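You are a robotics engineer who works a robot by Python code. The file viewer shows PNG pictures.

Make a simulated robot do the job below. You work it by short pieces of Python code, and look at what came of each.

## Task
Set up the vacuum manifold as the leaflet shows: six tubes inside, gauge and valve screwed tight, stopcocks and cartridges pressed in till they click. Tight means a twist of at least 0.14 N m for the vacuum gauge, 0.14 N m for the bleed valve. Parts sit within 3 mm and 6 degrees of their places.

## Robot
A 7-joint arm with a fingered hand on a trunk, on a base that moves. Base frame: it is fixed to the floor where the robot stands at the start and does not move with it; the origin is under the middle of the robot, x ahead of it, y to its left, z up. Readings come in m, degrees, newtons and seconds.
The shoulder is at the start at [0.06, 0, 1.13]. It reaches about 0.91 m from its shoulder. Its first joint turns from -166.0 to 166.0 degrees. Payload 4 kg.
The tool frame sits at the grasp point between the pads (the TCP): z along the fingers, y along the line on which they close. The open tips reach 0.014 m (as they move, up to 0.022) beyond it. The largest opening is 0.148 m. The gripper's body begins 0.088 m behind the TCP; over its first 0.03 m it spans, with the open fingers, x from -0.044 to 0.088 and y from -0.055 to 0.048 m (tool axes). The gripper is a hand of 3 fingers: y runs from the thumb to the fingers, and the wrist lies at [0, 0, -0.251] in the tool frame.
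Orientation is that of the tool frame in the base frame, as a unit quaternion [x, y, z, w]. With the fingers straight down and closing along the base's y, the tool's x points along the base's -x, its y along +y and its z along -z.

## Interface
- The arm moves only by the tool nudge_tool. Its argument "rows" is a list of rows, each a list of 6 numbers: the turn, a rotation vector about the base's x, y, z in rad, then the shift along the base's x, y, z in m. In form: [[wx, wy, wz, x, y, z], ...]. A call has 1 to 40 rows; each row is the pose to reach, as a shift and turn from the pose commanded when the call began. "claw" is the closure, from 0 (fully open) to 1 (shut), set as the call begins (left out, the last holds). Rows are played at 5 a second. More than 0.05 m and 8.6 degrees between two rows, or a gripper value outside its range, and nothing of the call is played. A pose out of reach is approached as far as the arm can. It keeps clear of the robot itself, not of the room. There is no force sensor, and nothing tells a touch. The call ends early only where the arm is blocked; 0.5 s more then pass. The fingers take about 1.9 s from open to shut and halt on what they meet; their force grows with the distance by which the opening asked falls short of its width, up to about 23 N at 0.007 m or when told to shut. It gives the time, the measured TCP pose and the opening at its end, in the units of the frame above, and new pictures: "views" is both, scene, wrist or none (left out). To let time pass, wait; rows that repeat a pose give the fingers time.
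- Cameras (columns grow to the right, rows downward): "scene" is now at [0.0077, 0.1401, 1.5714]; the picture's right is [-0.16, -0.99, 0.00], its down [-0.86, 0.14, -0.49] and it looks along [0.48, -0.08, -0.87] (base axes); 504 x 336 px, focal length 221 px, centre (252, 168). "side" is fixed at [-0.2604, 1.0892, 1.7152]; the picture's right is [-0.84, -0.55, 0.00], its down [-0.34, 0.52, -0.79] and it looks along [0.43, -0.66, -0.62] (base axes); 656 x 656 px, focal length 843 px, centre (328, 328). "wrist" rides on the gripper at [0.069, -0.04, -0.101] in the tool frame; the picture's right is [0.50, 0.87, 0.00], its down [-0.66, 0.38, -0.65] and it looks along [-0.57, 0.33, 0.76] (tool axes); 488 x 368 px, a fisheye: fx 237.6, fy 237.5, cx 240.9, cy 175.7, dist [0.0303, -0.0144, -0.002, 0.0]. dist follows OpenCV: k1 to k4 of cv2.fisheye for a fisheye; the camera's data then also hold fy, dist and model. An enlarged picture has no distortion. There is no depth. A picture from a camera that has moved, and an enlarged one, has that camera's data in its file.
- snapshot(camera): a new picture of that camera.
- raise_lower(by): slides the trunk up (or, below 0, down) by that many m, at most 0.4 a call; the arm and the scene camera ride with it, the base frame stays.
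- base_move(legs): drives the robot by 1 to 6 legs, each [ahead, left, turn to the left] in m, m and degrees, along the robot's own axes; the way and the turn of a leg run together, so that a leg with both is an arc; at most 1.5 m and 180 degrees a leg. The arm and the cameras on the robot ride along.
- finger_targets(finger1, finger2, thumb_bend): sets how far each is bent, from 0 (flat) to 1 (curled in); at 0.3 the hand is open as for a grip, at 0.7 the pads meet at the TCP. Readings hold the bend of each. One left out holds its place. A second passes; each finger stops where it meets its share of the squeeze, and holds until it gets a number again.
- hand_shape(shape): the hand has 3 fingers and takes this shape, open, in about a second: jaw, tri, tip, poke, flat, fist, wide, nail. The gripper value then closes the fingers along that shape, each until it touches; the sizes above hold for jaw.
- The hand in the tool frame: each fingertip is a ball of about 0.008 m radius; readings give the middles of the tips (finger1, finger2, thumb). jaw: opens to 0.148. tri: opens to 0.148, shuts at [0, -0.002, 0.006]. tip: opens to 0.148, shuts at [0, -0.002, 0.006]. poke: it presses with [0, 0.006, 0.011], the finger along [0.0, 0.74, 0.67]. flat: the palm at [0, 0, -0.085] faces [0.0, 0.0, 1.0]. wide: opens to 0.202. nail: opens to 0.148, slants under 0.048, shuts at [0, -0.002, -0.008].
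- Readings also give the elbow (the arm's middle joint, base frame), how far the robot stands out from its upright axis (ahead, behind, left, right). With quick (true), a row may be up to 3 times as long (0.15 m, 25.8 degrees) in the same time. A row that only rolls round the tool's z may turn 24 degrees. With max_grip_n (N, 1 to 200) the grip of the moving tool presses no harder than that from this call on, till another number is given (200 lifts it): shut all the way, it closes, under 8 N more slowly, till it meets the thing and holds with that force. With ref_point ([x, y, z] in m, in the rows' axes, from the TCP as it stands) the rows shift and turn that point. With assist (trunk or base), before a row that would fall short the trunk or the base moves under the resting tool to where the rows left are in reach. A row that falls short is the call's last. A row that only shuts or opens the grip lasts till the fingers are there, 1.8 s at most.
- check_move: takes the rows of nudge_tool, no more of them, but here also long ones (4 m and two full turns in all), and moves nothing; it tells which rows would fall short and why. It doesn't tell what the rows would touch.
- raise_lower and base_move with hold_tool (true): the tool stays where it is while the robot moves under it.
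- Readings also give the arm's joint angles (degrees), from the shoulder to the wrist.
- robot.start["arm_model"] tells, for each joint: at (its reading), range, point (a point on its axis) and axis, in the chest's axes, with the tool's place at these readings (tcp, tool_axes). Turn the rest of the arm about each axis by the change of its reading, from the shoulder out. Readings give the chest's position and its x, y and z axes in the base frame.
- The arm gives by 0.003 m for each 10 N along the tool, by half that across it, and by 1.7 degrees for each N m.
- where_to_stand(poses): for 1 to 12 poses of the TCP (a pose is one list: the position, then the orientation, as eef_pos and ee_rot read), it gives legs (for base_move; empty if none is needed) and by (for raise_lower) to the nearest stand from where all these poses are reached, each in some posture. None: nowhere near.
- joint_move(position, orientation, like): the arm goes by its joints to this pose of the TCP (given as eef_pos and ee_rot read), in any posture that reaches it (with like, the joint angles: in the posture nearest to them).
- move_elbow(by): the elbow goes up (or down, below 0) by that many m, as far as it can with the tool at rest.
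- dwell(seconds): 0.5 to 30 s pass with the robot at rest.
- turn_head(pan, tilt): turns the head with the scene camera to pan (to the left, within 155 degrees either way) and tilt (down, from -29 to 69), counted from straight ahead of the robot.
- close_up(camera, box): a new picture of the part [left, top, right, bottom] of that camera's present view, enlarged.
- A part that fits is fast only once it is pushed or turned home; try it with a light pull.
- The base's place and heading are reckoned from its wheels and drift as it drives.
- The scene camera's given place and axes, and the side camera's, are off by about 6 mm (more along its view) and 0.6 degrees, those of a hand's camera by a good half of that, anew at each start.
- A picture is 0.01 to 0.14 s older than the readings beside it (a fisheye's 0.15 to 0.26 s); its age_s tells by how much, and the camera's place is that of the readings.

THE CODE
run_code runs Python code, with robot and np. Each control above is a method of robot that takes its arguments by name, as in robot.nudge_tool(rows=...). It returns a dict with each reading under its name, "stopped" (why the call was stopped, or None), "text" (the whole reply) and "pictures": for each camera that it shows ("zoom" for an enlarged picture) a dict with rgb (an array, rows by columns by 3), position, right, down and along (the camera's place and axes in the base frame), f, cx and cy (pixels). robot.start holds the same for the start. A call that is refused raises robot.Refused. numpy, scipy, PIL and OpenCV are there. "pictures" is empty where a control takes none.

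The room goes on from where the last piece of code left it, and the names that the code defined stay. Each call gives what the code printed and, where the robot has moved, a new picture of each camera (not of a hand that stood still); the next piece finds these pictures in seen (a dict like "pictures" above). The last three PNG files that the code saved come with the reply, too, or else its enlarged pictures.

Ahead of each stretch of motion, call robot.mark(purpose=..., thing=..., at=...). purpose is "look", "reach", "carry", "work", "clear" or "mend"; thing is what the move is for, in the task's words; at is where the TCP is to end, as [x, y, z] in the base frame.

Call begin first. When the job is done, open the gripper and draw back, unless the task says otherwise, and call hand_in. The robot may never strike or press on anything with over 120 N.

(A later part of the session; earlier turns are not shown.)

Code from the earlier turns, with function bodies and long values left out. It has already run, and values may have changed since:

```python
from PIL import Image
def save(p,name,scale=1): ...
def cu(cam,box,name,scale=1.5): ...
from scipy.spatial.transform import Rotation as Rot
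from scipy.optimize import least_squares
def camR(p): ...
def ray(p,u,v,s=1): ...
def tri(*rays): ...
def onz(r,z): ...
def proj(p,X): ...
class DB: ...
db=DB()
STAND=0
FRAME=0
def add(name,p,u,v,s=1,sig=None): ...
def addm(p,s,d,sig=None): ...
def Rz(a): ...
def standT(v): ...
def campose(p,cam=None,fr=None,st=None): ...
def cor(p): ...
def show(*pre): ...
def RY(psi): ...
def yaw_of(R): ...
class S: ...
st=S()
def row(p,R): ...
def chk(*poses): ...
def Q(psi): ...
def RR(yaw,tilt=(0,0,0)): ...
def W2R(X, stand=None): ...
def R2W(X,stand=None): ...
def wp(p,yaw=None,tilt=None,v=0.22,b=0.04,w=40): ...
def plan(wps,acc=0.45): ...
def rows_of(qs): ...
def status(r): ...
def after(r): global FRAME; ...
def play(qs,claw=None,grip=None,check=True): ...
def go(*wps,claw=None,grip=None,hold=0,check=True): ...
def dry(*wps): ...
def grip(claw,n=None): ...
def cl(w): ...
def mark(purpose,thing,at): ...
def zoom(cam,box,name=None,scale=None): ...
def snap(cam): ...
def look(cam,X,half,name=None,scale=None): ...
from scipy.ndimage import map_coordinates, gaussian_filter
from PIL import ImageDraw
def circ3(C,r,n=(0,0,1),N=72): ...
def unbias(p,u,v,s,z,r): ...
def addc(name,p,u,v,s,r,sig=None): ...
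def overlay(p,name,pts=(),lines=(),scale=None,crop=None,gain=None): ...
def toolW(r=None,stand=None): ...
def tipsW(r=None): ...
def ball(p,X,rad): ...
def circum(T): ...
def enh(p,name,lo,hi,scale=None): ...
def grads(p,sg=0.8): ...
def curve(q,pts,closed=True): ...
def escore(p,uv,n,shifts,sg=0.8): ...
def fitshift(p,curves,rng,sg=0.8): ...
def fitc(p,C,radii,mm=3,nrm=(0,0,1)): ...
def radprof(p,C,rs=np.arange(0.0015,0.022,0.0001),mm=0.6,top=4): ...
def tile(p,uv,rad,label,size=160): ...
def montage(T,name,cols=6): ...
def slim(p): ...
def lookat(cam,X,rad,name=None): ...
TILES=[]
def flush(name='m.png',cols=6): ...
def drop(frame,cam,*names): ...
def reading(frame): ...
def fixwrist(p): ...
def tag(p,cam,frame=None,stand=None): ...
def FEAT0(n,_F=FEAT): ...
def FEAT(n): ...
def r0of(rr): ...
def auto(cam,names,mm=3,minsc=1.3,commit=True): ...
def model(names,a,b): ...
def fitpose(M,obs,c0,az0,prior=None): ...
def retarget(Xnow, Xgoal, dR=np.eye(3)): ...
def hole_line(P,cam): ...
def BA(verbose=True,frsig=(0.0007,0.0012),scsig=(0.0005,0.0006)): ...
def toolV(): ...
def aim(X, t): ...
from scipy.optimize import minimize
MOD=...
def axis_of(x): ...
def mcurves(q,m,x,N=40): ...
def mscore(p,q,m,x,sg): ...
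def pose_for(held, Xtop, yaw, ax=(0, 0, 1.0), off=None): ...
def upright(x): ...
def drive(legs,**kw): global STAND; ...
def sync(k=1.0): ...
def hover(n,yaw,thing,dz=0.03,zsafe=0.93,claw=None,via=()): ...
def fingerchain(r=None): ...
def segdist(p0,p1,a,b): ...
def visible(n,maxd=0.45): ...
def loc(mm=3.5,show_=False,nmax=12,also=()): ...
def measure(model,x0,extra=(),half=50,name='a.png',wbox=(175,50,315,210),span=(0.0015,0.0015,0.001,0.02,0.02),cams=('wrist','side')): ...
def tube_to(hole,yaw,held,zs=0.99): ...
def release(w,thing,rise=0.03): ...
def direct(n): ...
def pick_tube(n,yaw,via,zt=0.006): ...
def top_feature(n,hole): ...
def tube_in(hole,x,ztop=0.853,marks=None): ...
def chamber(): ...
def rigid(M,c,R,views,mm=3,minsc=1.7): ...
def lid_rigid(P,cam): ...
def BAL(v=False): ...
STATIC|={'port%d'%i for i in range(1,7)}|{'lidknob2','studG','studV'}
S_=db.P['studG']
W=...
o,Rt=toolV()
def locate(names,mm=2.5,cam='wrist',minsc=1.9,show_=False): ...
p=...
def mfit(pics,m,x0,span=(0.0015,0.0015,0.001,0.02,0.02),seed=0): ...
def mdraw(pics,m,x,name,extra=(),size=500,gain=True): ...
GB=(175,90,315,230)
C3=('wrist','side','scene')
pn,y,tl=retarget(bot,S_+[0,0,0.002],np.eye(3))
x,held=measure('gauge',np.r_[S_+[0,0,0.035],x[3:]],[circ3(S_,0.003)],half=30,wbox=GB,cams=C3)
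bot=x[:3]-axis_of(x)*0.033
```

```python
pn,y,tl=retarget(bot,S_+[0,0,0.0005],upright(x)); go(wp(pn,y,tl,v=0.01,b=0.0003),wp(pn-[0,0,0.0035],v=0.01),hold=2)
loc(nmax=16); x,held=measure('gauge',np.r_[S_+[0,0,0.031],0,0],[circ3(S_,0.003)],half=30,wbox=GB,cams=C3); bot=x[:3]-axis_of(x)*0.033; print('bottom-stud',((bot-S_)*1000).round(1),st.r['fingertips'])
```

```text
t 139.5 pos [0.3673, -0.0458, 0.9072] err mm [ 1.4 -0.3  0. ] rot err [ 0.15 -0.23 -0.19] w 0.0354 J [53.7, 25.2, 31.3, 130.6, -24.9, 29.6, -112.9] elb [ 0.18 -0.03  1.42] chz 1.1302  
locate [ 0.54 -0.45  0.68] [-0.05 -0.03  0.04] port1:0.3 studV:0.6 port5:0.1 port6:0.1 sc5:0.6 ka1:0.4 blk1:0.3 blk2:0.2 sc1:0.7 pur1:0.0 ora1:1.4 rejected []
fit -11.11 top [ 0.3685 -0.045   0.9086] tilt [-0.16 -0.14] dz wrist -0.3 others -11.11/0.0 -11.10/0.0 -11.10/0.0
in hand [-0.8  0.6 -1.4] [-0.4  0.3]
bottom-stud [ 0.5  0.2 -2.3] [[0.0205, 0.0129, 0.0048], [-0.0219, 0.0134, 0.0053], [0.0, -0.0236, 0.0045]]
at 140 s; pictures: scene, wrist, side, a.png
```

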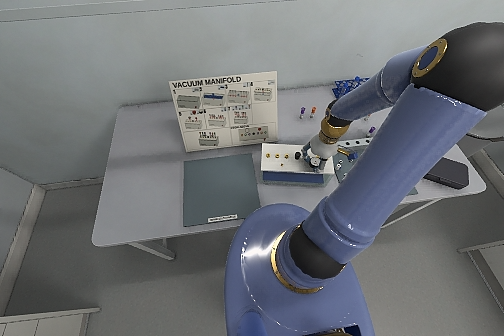

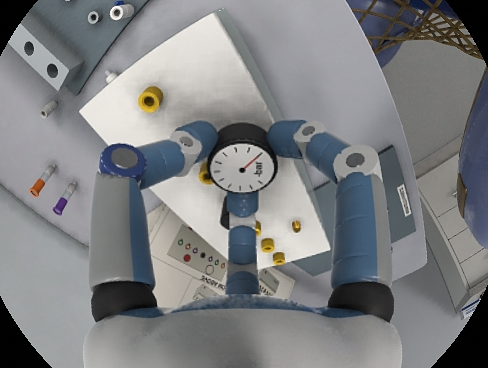

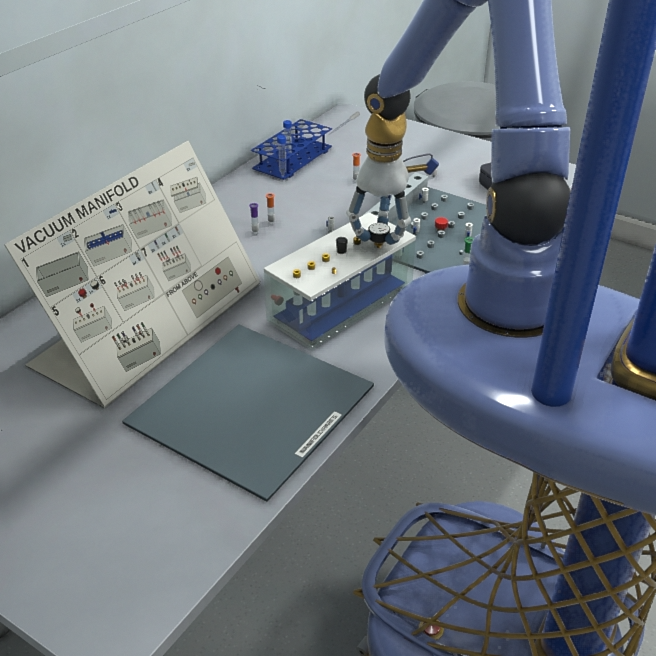

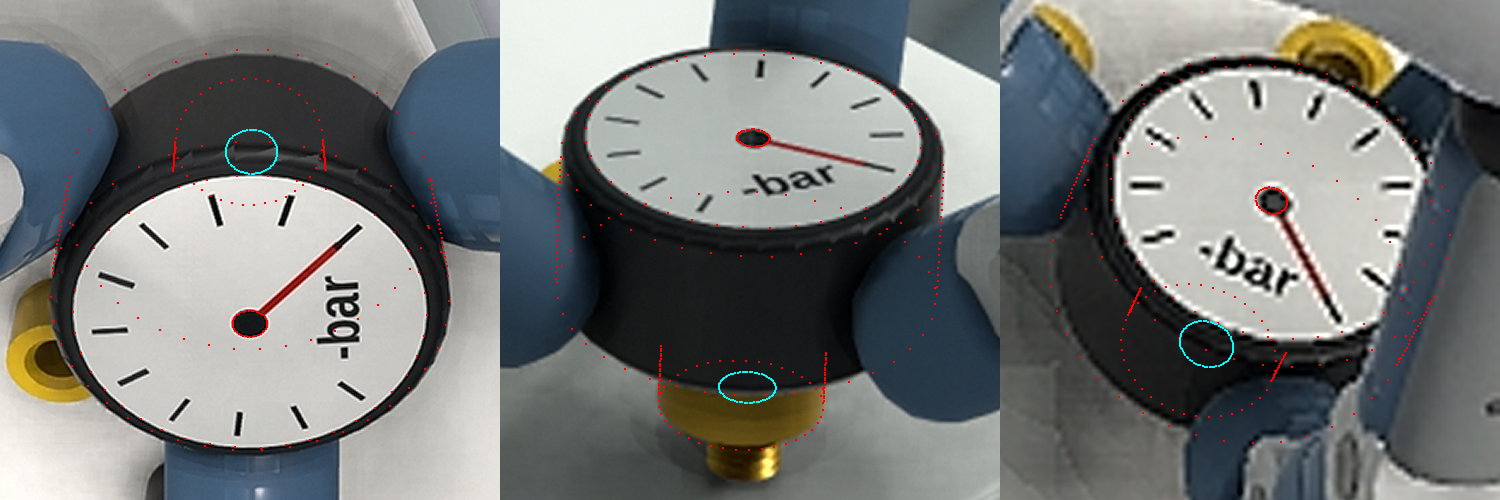

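```python
mark('work','vacuum gauge',st.p-[0,0,0.008])
go(wp(st.p+[-0.0003,0,-0.003],v=0.01),hold=2)
loc(nmax=16); x,held=measure('gauge',np.r_[S_+[0,0,0.029],0,0],[circ3(S_,0.003)],half=30,wbox=GB,cams=C3); bot=x[:3]-axis_of(x)*0.033; print('bottom-stud',((bot-S_)*1000).round(1),st.r['fingertips'])
```

```text
t 140.5 pos [0.367, -0.0455, 0.9048] err mm [1.4 0.  0.6] rot err [ 0.15 -0.23 -0.08] w 0.0359 J [53.0, 25.6, 30.8, 130.8, -25.5, 29.0, -112.2] elb [ 0.18 -0.03  1.42] chz 1.1302  
locate [ 1.42 -0.28  0.78] [ 0.05 -0.05  0.03] port3:1.3 port1:0.5 studV:0.4 port5:0.2 port6:0.2 sc5:0.7 ka1:0.7 blk1:0.6 blk2:0.3 sc1:0.3 pur1:0.7 ora1:1.2 rejected []
fit -11.06 top [ 0.3684 -0.0445  0.9053] tilt [0.23 0.24] dz wrist -0.5 others -11.06/0.0 -11.05/0.0 -11.05/0.0
in hand [-0.8  0.6 -1.6] [-1.   0.5]
bottom-stud [ 0.3  0.5 -5.6] [[0.0205, 0.0129, 0.0048], [-0.0219, 0.0134, 0.0053], [0.0, -0.0236, 0.0045]]
at 141 s; pictures: scene, wrist, side, a.png
```

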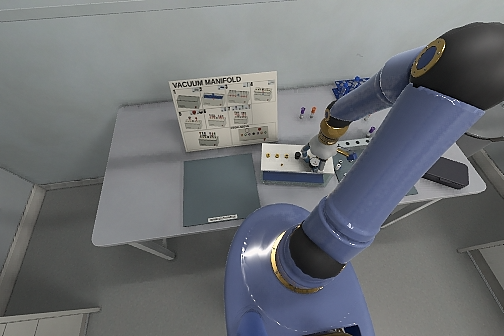

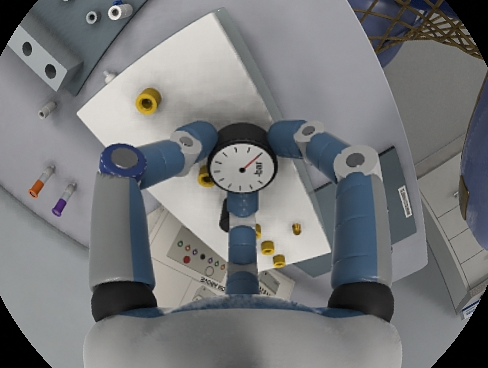

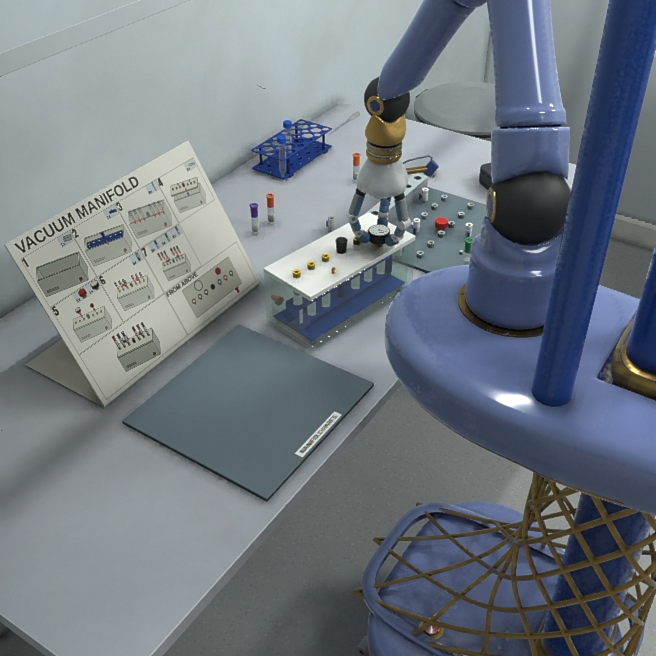

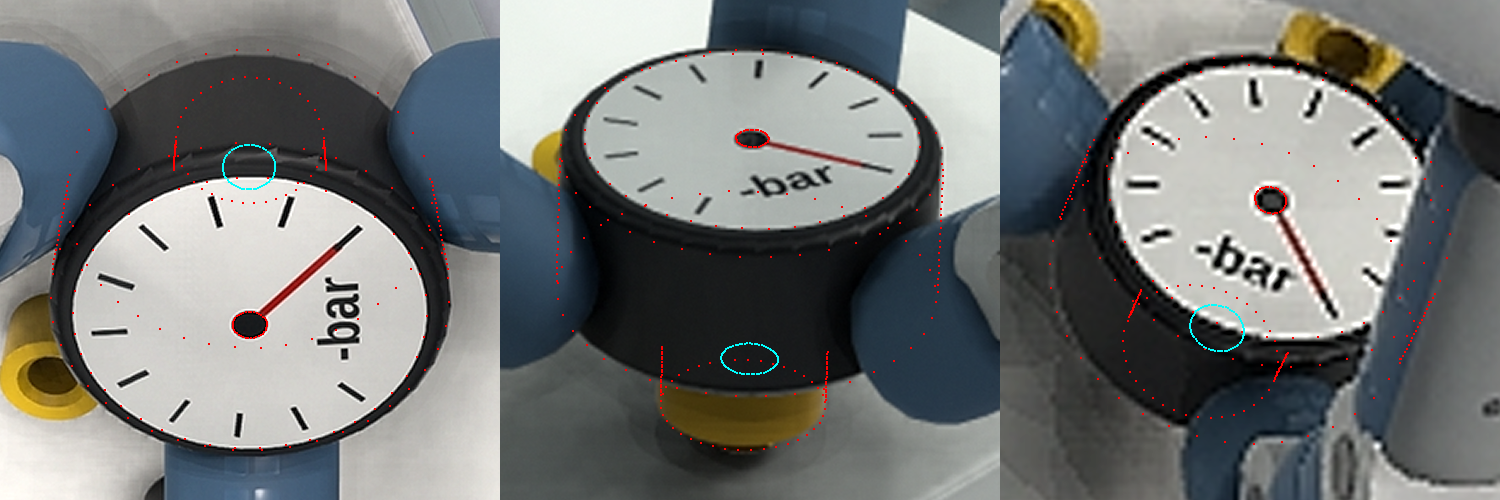

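```python
def gtop(n='gauge',z=None,rad=None):
    # height of a part that sits on a known axis, from the side camera
    X=db.P['studG' if n=='gauge' else 'studV']; C=np.r_[X[:2],z]; p=look('side',C,20); uv,sc=fitc(p,C,FEAT(n),3); Y,e=tri(ray(cor(p),*uv),(X,np.array([0,0,1.]))); return Y[2],e[0],sc,p
def inhand(n='gauge'):
    p=zoom('wrist',GB); o,Rt=toolV(); uv,sc=fitc(p,o+Rt@held['top'],FEAT(n),3,nrm=-Rt[:,2]); return uv,p
print(gtop(z=0.905)[:3],inhand()[0])
go(wp(st.p+[-0.0002,-0.0003,-0.002],v=0.01),hold=2)
print(gtop(z=0.904)[:3],inhand()[0],st.r['fingertips']); _=look('side',S_+[0,0,0.008],16,'a.png')
```

```text
(np.float64(0.9049497623289731), np.float64(0.4), np.float64(4.31083295453831)) [233.4833 284.2075]
t 141.4 pos [0.3658, -0.0459, 0.9029] err mm [ 0.4 -0.1  0.7] rot err [ 0.15 -0.23 -0.08] w 0.0358 J [52.9, 25.8, 30.6, 130.8, -25.7, 28.9, -112.1] elb [ 0.18 -0.03  1.42] chz 1.1302  
(np.float64(0.9041741003458807), np.float64(0.3), np.float64(4.322031027562127)) [233.3333 284.3575] [[0.0205, 0.0129, 0.0048], [-0.0219, 0.0134, 0.0053], [0.0, -0.0236, 0.0045]]
at 141 s; pictures: scene, wrist, side, a.png
```

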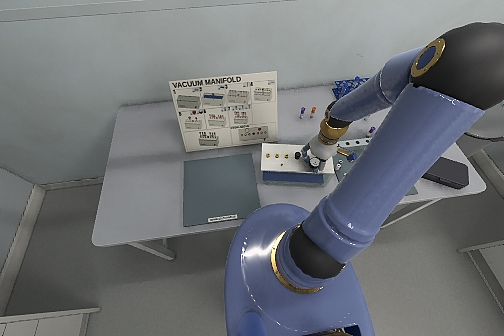

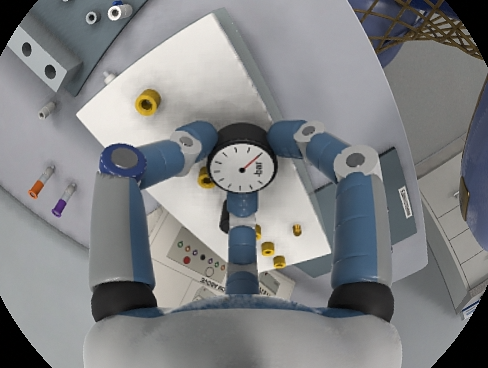

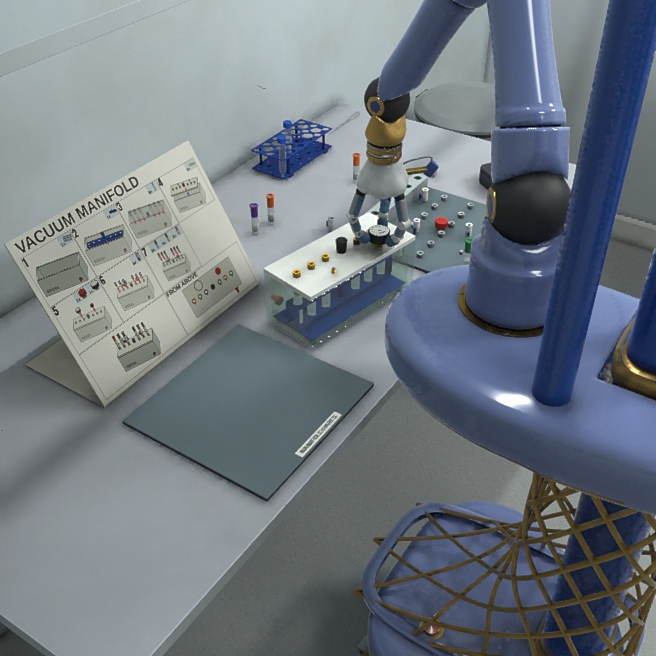

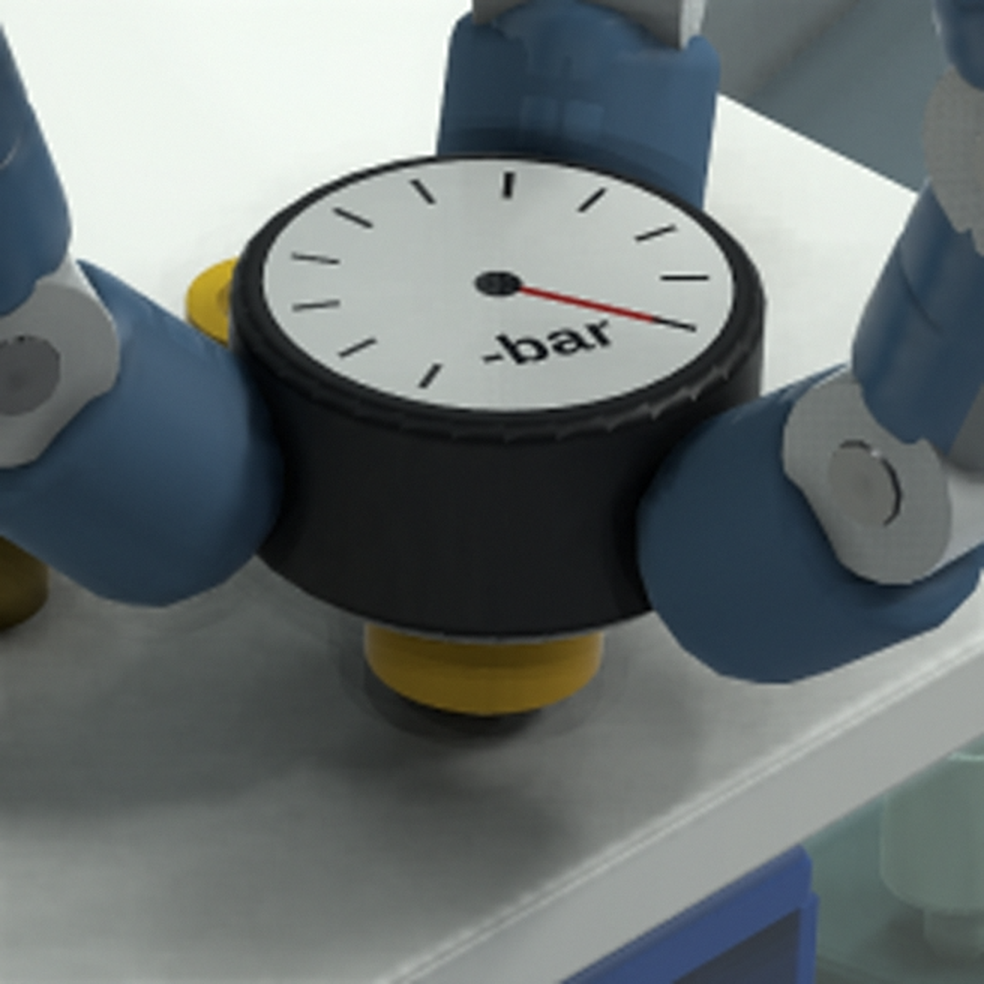

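```python
def needle():
    # angle of the gauge's needle in the hand, degrees
    o,Rt=toolV(); uv,p=inhand(); q=cor(p); C=onz(ray(q,*uv),o[2]-held['top'][2]*-1*-1 if False else (o+Rt@held['top'])[2]); a=p['rgb'].astype(float); red=a[...,0]-(a[...,1]+a[...,2])/2
    th=np.radians(np.arange(0,360,0.25)); rr=np.linspace(0.003,0.011,16); P=C+(np.cos(th)[:,None,None]*rr[None,:,None]*Rt[:,0]+np.sin(th)[:,None,None]*rr[None,:,None]*Rt[:,1]); U=proj(q,P.reshape(-1,3))-0.5
    s=map_coordinates(red,[U[:,1],U[:,0]],order=1).reshape(len(th),-1).mean(1); w=np.clip(s-s.max()*0.5,0,None); return round(float(np.degrees(np.angle((w*np.exp(1j*th)).sum()))),2)
def twist():
    o,Rt=toolV(); _,Rr=toolW(); Rs,_=standT(db.stand[STAND]); return np.degrees(Rot.from_matrix(Rt@Rr.T).as_rotvec())[2].round(2),np.degrees(Rot.from_matrix(Rt@(Rs@st.R).T).as_rotvec())[2].round(2)
def screw(deg,dz,off,step=8.2,grip_n=None,hold=1,claw=None):
    # turn clockwise about the upright axis through tool point off
    ax=st.p+st.R@off; n=int(np.ceil(abs(deg)/step))+1; w=np.ones(n); w[0]=w[-1]=0.5; s=np.cumsum(w)/w.sum(); qs=[]
    for k in s:
        Rr=Rz(np.radians(-deg*k)); qs.append(np.r_[ax+Rr@(st.p-ax)+[0,0,dz*k],st.yaw-deg*k,Rr@st.tilt])
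    return play(np.array(qs+[qs[-1]]*hold),claw,grip_n)
loc(nmax=14); print('needle',needle(),'twist',twist())
screw(180,-0.0008,np.array([-0.0008,0.0006,0]),grip_n=10)
loc(nmax=14); print('needle',needle(),'twist',twist(),gtop(z=0.9035)[:3]); _=look('side',S_+[0,0,0.008],25,'a.png')
```

```text
locate [ 0.21 -0.25  0.45] [-0.02 -0.03  0.09] port3:1.3 port1:1.1 studV:0.6 port5:0.4 port6:0.6 sc5:0.7 ka1:0.8 blk1:0.4 blk2:0.1 sc1:0.4 pur1:0.6 ora1:1.2 rejected []
needle 11.14 twist (np.float64(-0.22), np.float64(-0.3))
t 146.3 pos [0.3661, -0.0435, 0.9029] err mm [-0.4  0.7  1.5] rot err [-0.2  -0.13  0.04] w 0.0362 J [9.7, 23.6, -16.6, 130.7, 13.2, 27.1, 32.9] elb [0.22 0.06 1.42] chz 1.1302  
locate [-2.81 -0.94  0.3 ] [ 0.04  0.77 -0.2 ] lidknob2:1.0 sc6:0.7 rejected []
needle 10.95 twist (np.float64(0.56), np.float64(0.6)) (np.float64(0.9033418436977526), np.float64(0.0), np.float64(2.101422189942705))
at 146 s; pictures: scene, wrist, side, a.png
```

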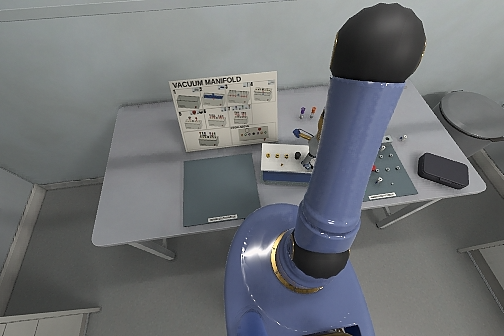

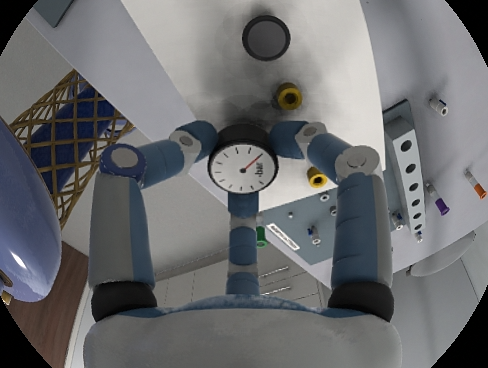

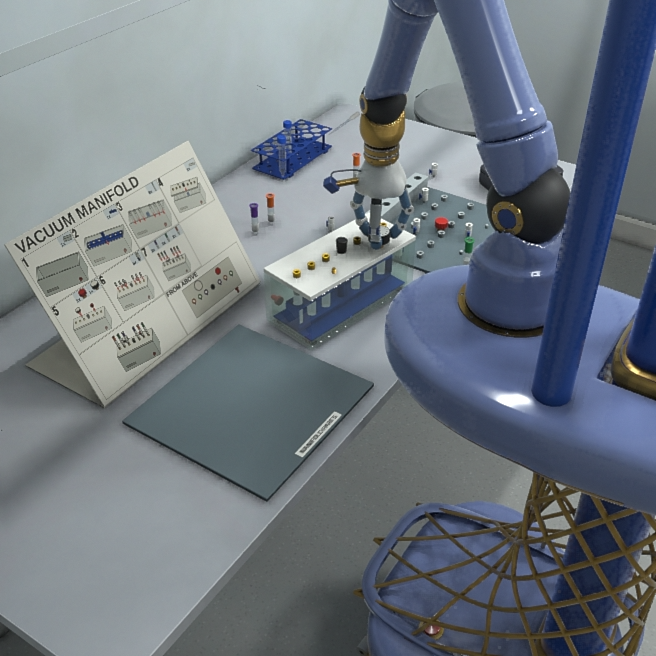

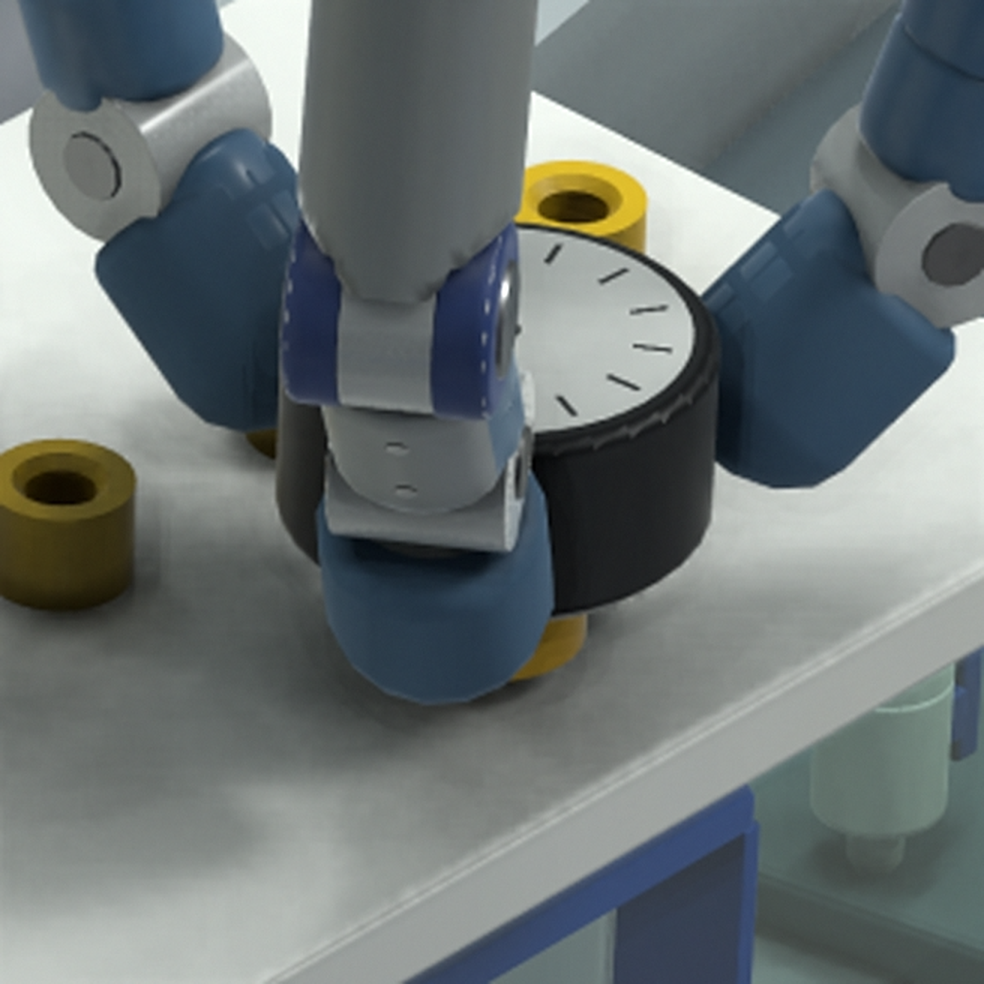

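```python
drop(FRAME,'wrist')
screw(140,-0.0007,np.array([-0.0008,0.0006,0]),hold=2)
loc(nmax=14); print('needle',needle(),'twist',twist(),gtop(z=0.9028)[:3],circum(st.r['fingertips'])); _=look('side',S_+[0,0,0.008],25,'a.png')
```

```text
t 150.7 pos [0.3667, -0.0458, 0.9015] err mm [0.6 0.2 0.8] rot err [ 0.11  0.   -0.25] w 0.0363 J [-16.0, 32.3, -48.2, 130.3, 44.4, 35.7, 144.1] elb [0.26 0.13 1.4 ] chz 1.1293  
locate [-0.58 -0.02  0.78] [ 0.16  0.2  -0.17] port1:1.3 lidknob2:1.2 port4:0.5 studV:0.7 port5:0.4 port6:1.0 rejected []
needle 9.85 twist (np.float64(0.17), np.float64(-0.08)) (np.float64(0.9028729416441357), np.float64(0.1), np.float64(3.914030154716377)) (array([-0.0013, -0.0002]), np.float64(0.025530010994087644))
at 151 s; pictures: scene, wrist, side, a.png
```

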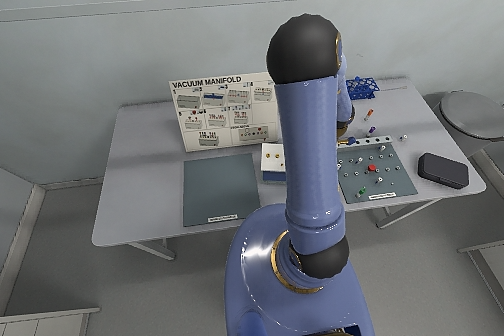

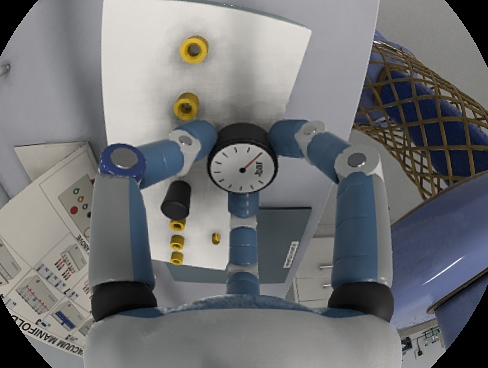

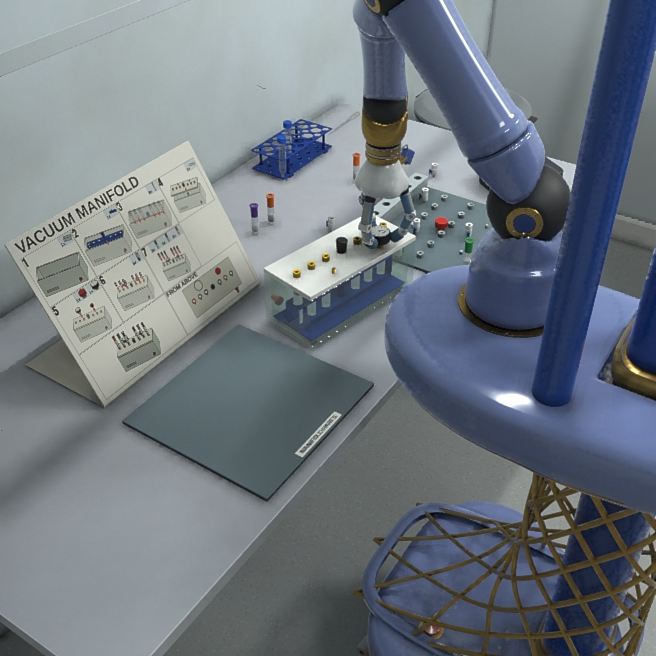

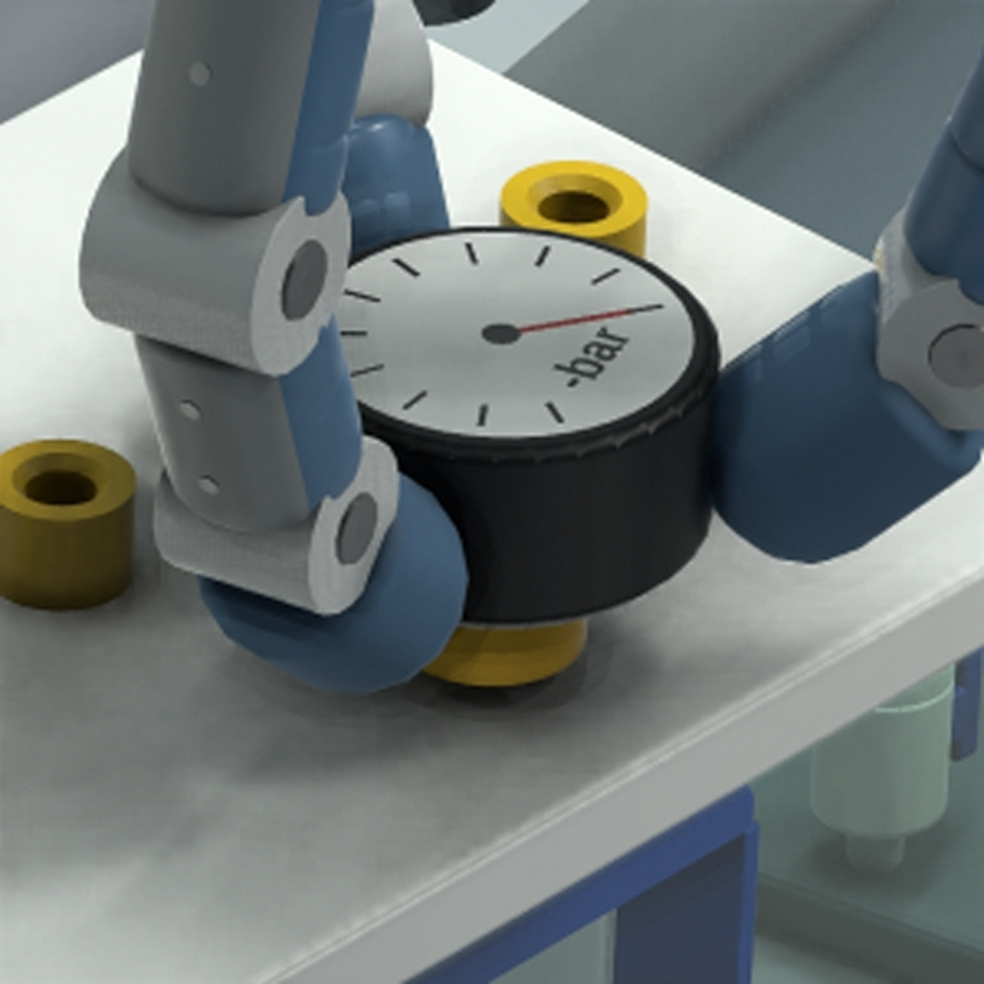

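```python
def rewind(deg,w_open,dz=0.001,step=20):
    grip(cl(w_open),200)
    a=R2W(st.p); o,_=toolV(); p1=st.p.copy(); p1[:2]=W2R(AX)[:2]; p1[2]+=dz
    qs=[np.r_[p1,st.yaw+4,0,0,0]]; n=int(np.ceil((deg-4)/step))+1; w=np.ones(n); w[0]=w[-1]=0.5; s=np.cumsum(w)/w.sum()
    qs+=[np.r_[p1,st.yaw+4+(deg-4)*k,0,0,0] for k in s]
    return play(np.array(qs+[qs[-1]]))
AX=db.P['studG']; rewind(330,0.052)
loc(nmax=14); o,Rt=toolV(); print('axis in tool',Rt.T@(np.r_[AX[:2],0.9029]-o)*1000, gtop(z=0.9028)[:3]); _=look('side',S_+[0,0,0.008],25,'a.png')
```

```text
t 151.9 pos [0.3663, -0.0463, 0.9008] err mm [ 0.2 -0.3  0.1] rot err [0.21 0.06 0.  ] w 0.0515 J [-15.7, 32.4, -47.9, 130.3, 44.5, 35.7, 143.7] elb [0.26 0.13 1.4 ] chz 1.1293  
CHECK would fall short: row 11, 12, 13, 14, 15, 16, 17 (row 11: joint 7 at its end (1 is at the shoulder); short by 0.0 m and 119.0 degrees; another posture of the arm reaches the last pose; with assist the robot looks for a place from which the rows are in reach)
fingertips at the last pose, as now bent (base frame): [[0.334, -0.044, 0.895], [0.384, -0.015, 0.896], [0.384, -0.074, 0.895]]
Traceback (most recent call last):
  File "code80", line 8, in <module>
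    AX=db.P['studG']; rewind(330,0.052)
                      ~~~~~~^^^^^^^^^^^
  File "code80", line 7, in rewind
    return play(np.array(qs+[qs[-1]]))
  File "code13", line 43, in play
    if not c['text'].startswith('every row'): print('CHECK',c['text']); raise RuntimeError('not in reach')
                                                                        ^^^^^^^^^^^^^^^^^^^^^^^^^^^^^^^^^^
RuntimeError: not in reach
at 152 s; pictures: scene, wrist, side
```

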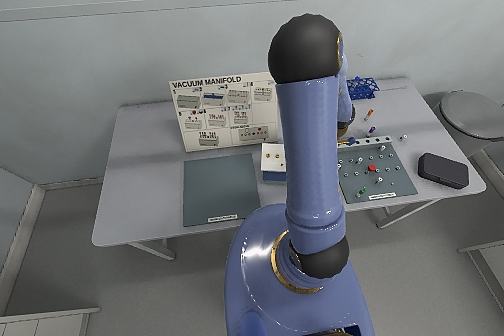

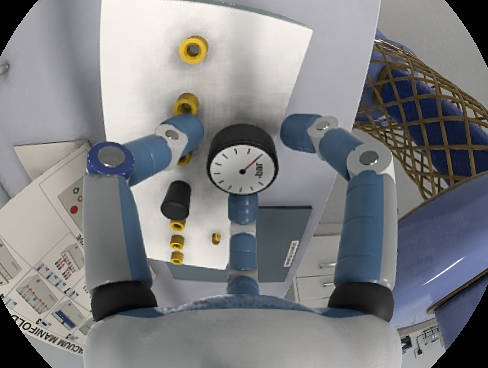

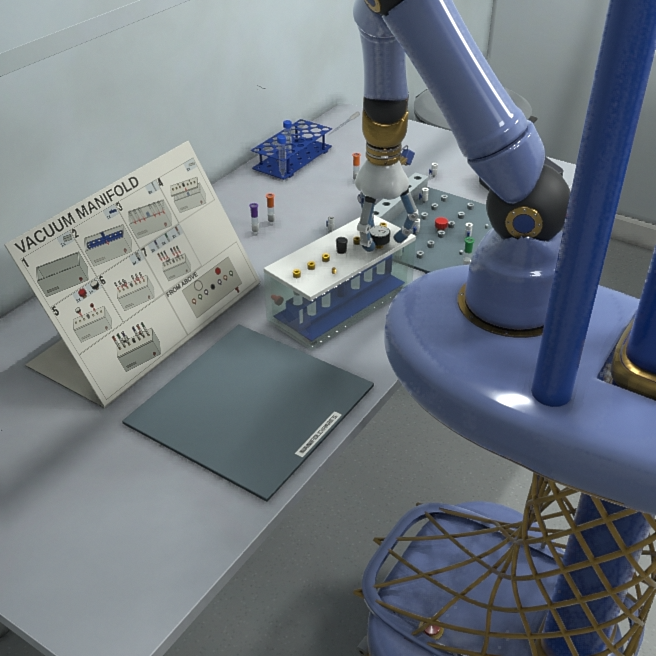

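```python
def rows_of(qs):
    out=[]; prev=np.zeros(3)
    for q in qs:
        r=np.array(row(q[:3],RR(q[3],q[4:]))); v=r[:3]; a=np.linalg.norm(v)
        if a>1e-6: v=min([v,v*(1-2*np.pi/a)],key=lambda c:np.linalg.norm(c-prev))
        prev=v; out.append([float(t) for t in np.r_[v,r[3:]]])
    return out
def rewind(deg,dz=0.001,step=20,dxy=(0,0)):
    p1=st.p.copy(); p1[:2]=W2R(AX)[:2]+dxy; p1[2]+=dz
    qs=[np.r_[p1,st.yaw+4,0,0,0]]; n=int(np.ceil((deg-4)/step))+1; w=np.ones(n); w[0]=w[-1]=0.5; s=np.cumsum(w)/w.sum()
    qs+=[np.r_[p1,st.yaw+4+(deg-4)*k,0,0,0] for k in s]
    return play(np.array(qs+[qs[-1]]*2))
rewind(320)
loc(nmax=14); o,Rt=toolV(); print('axis in tool',Rt.T@(np.r_[AX[:2],0.9029]-o)*1000, gtop(z=0.9028)[:3]); _=look('side',S_+[0,0,0.008],25,'a.png')
```

```text
t 156.0 pos [0.3676, -0.0437, 0.9009] err mm [ 0.8  1.2 -0.8] rot err [-0.15  0.21  0.17] w 0.0519 J [51.2, 26.1, 29.7, 130.4, -26.6, 29.5, -110.9] elb [ 0.18 -0.02  1.42] chz 1.1293  
locate [ 0.42 -0.13 -0.07] [0.05 0.   0.02] port3:0.2 port1:1.1 studV:0.6 port5:0.1 port6:0.7 sc5:0.2 ka1:0.6 blk1:0.2 sc1:0.3 pur1:0.4 ora1:1.7 rejected []
axis in tool [ 1.019  -0.6914 -1.89  ] (np.float64(0.9028729416441357), np.float64(0.1), np.float64(4.5244233490700045))
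at 156 s; pictures: scene, wrist, side, a.png
```

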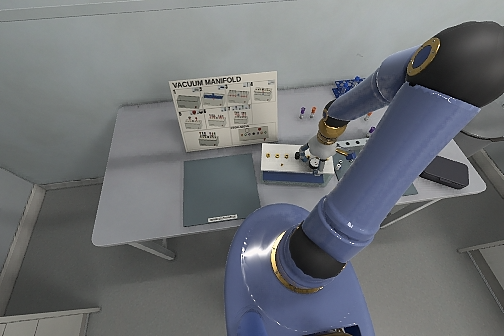

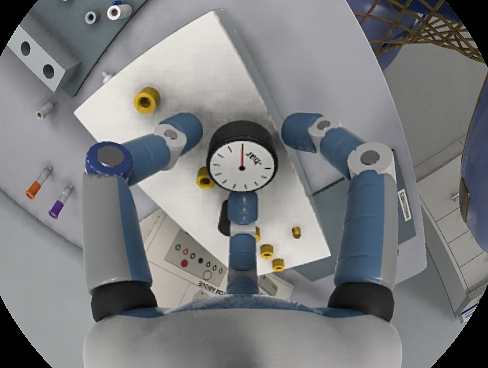

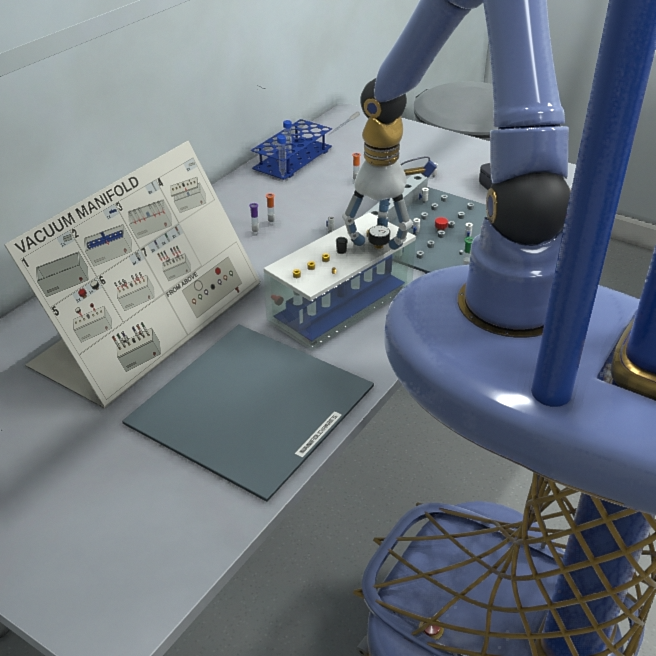

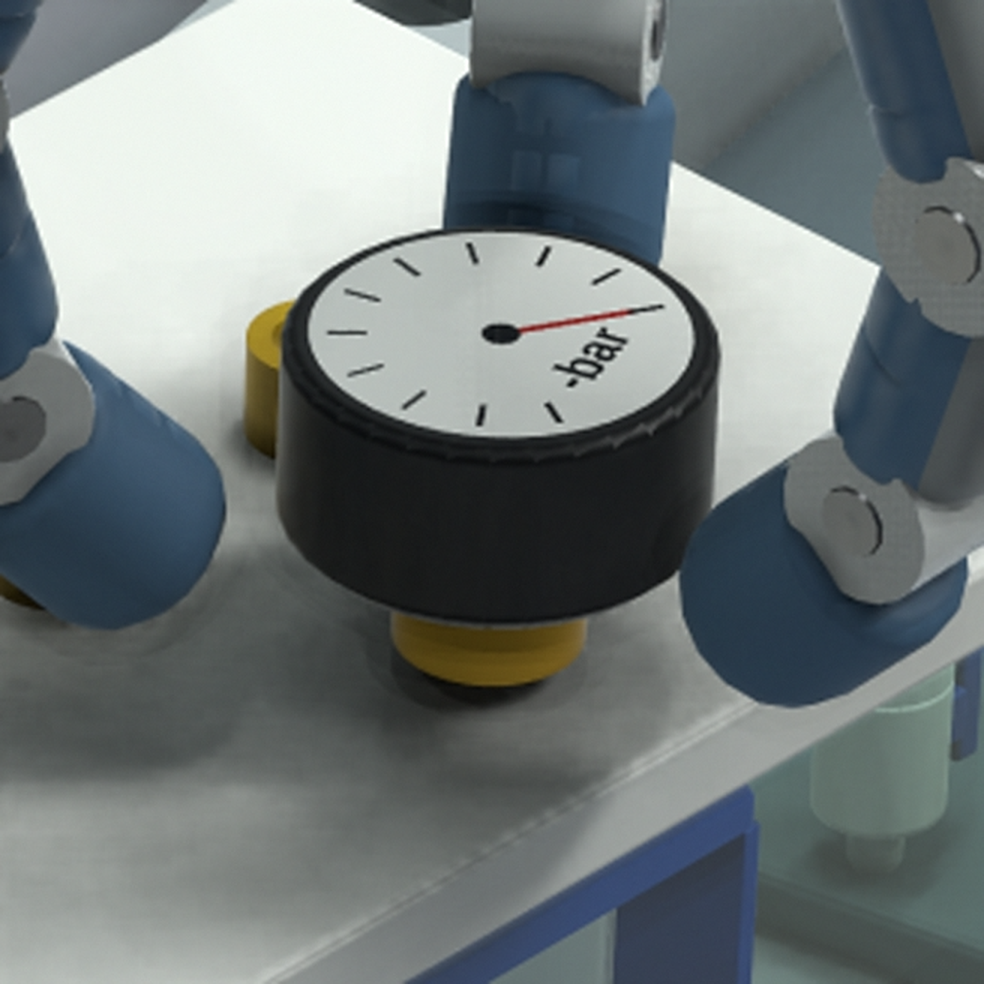

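```python
play(np.array([np.r_[st.p+[-0.0004,-0.0006,0],st.yaw,st.tilt]]),1.0,10); n0=needle(); print('needle',n0,circum(st.r['fingertips']))
go(wp(st.p-[0,0,0.0007],v=0.01)) if False else None
screw(200,-0.0018,np.zeros(3),step=12,hold=2)
loc(nmax=14); print('needle',needle(),'twist',twist(),gtop(z=0.902)[:3],circum(st.r['fingertips'])); _=look('side',S_+[0,0,0.008],25,'a.png')
```

```text
t 157.4 pos [0.3674, -0.0444, 0.9019] err mm [1.  1.1 0.2] rot err [-0.06  0.34 -0.08] w 0.0353 J [51.4, 26.0, 29.7, 130.3, -26.5, 29.6, -111.0] elb [ 0.18 -0.02  1.42] chz 1.1293  
needle -29.77 (array([-0.0001,  0.0008]), np.float64(0.025450219126672724))
t 161.5 pos [0.3675, -0.0445, 0.9009] err mm [1.1 1.  1. ] rot err [ 0.11 -0.23 -0.69] w 0.0346 J [6.7, 24.5, -20.8, 130.7, 19.0, 27.3, 47.4] elb [0.23 0.07 1.42] chz 1.1293  
locate [-0.57  0.3   0.22] [ 0.1   0.08 -0.17] studV:1.0 gre1:0.8 blk1:0.2 ka2:0.6 sc4:0.5 blk2:0.0 valve:0.6 blk3:0.3 blk4:0.4 rejected [('kb4', 9.6)]
needle -31.45 twist (np.float64(0.3), np.float64(-0.39)) (np.float64(0.9028095808662546), np.float64(0.4), np.float64(3.8026242668223675)) (array([-0.0007,  0.001 ]), np.float64(0.024839114893387658))
at 162 s; pictures: scene, wrist, side, a.png
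```

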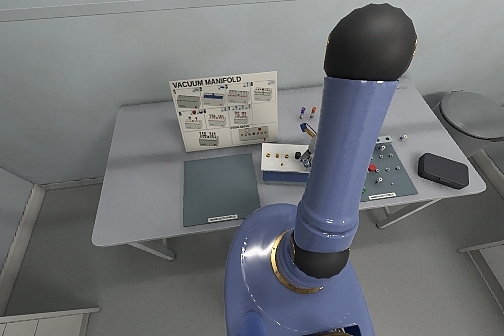

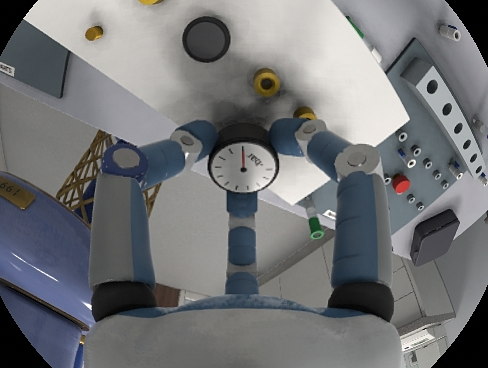

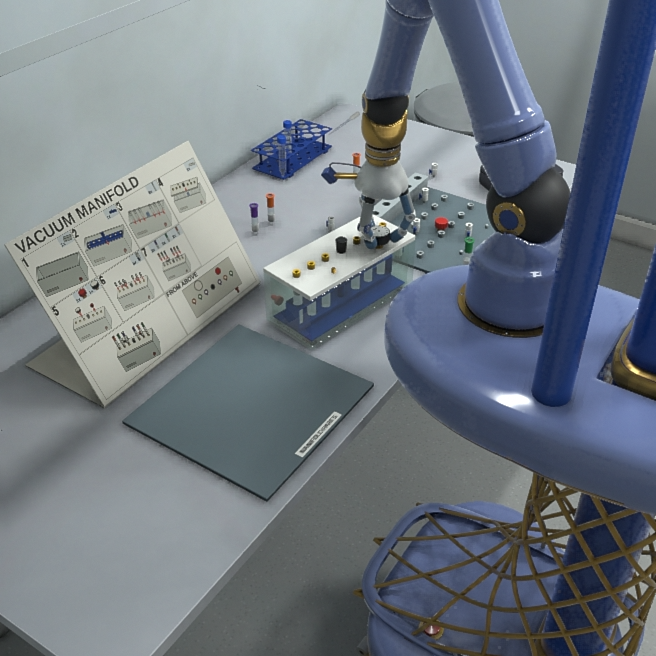

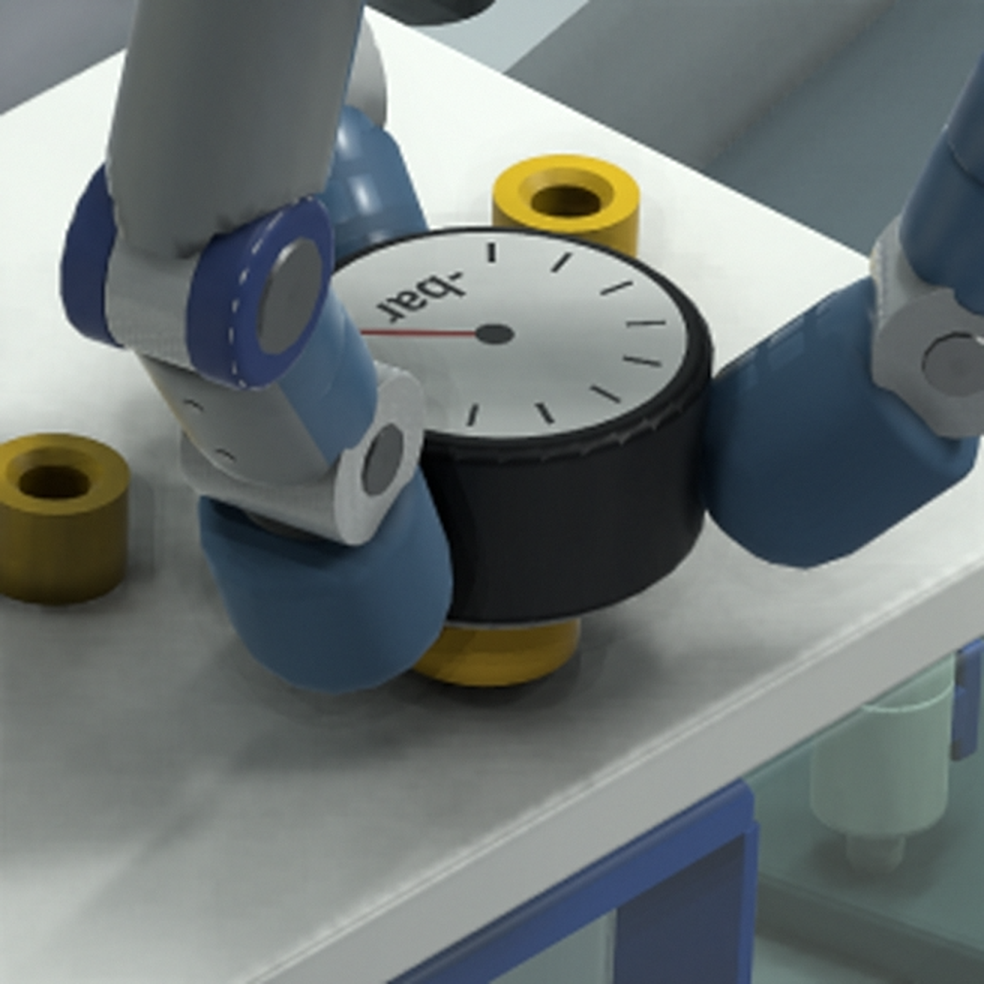

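```python
def lidshift():
    r=auto('side',['port1','port4','port5','port6','studV'],mm=2,commit=False); TILES.clear(); return {n:(v[3][:2]*1000).round(1).tolist() for n,v in r.items()}
print(lidshift())
screw(130,-0.0006,np.zeros(3),step=10,hold=2)
loc(nmax=14); print('needle',needle(),'twist',twist(),gtop(z=0.902)[:3],circum(st.r['fingertips'])); print(lidshift()); _=look('side',S_+[0,0,0.008],25,'a.png')
```

```text
{'port1': [1.1, -0.5], 'port4': [1.0, -0.5], 'port5': [0.9, -0.4], 'port6': [0.9, -0.4], 'studV': [1.0, -0.5]}
t 164.8 pos [0.3675, -0.0467, 0.8996] err mm [ 1.1 -1.2  0.3] rot err [-0.26  0.01 -0.31] w 0.0353 J [-19.0, 33.7, -50.9, 130.7, 46.7, 35.8, 152.6] elb [0.26 0.14 1.4 ] chz 1.1294  
locate [-0.2   0.22  0.15] [ 0.02  0.02 -0.03] port1:0.6 lidknob2:0.5 port4:0.3 port5:0.2 port6:0.2 rejected []
needle -31.86 twist (np.float64(0.12), np.float64(-0.18)) (np.float64(0.9017394850966919), np.float64(0.1), np.float64(3.9672592912447717)) (array([-0.0003,  0.0013]), np.float64(0.025102954294647196))
{'port1': [-0.0, 0.0], 'port4': [0.2, -0.0], 'port5': [0.2, 0.1], 'port6': [0.3, 0.0], 'studV': [0.3, -0.0]}
at 165 s; pictures: scene, wrist, side, a.png
```

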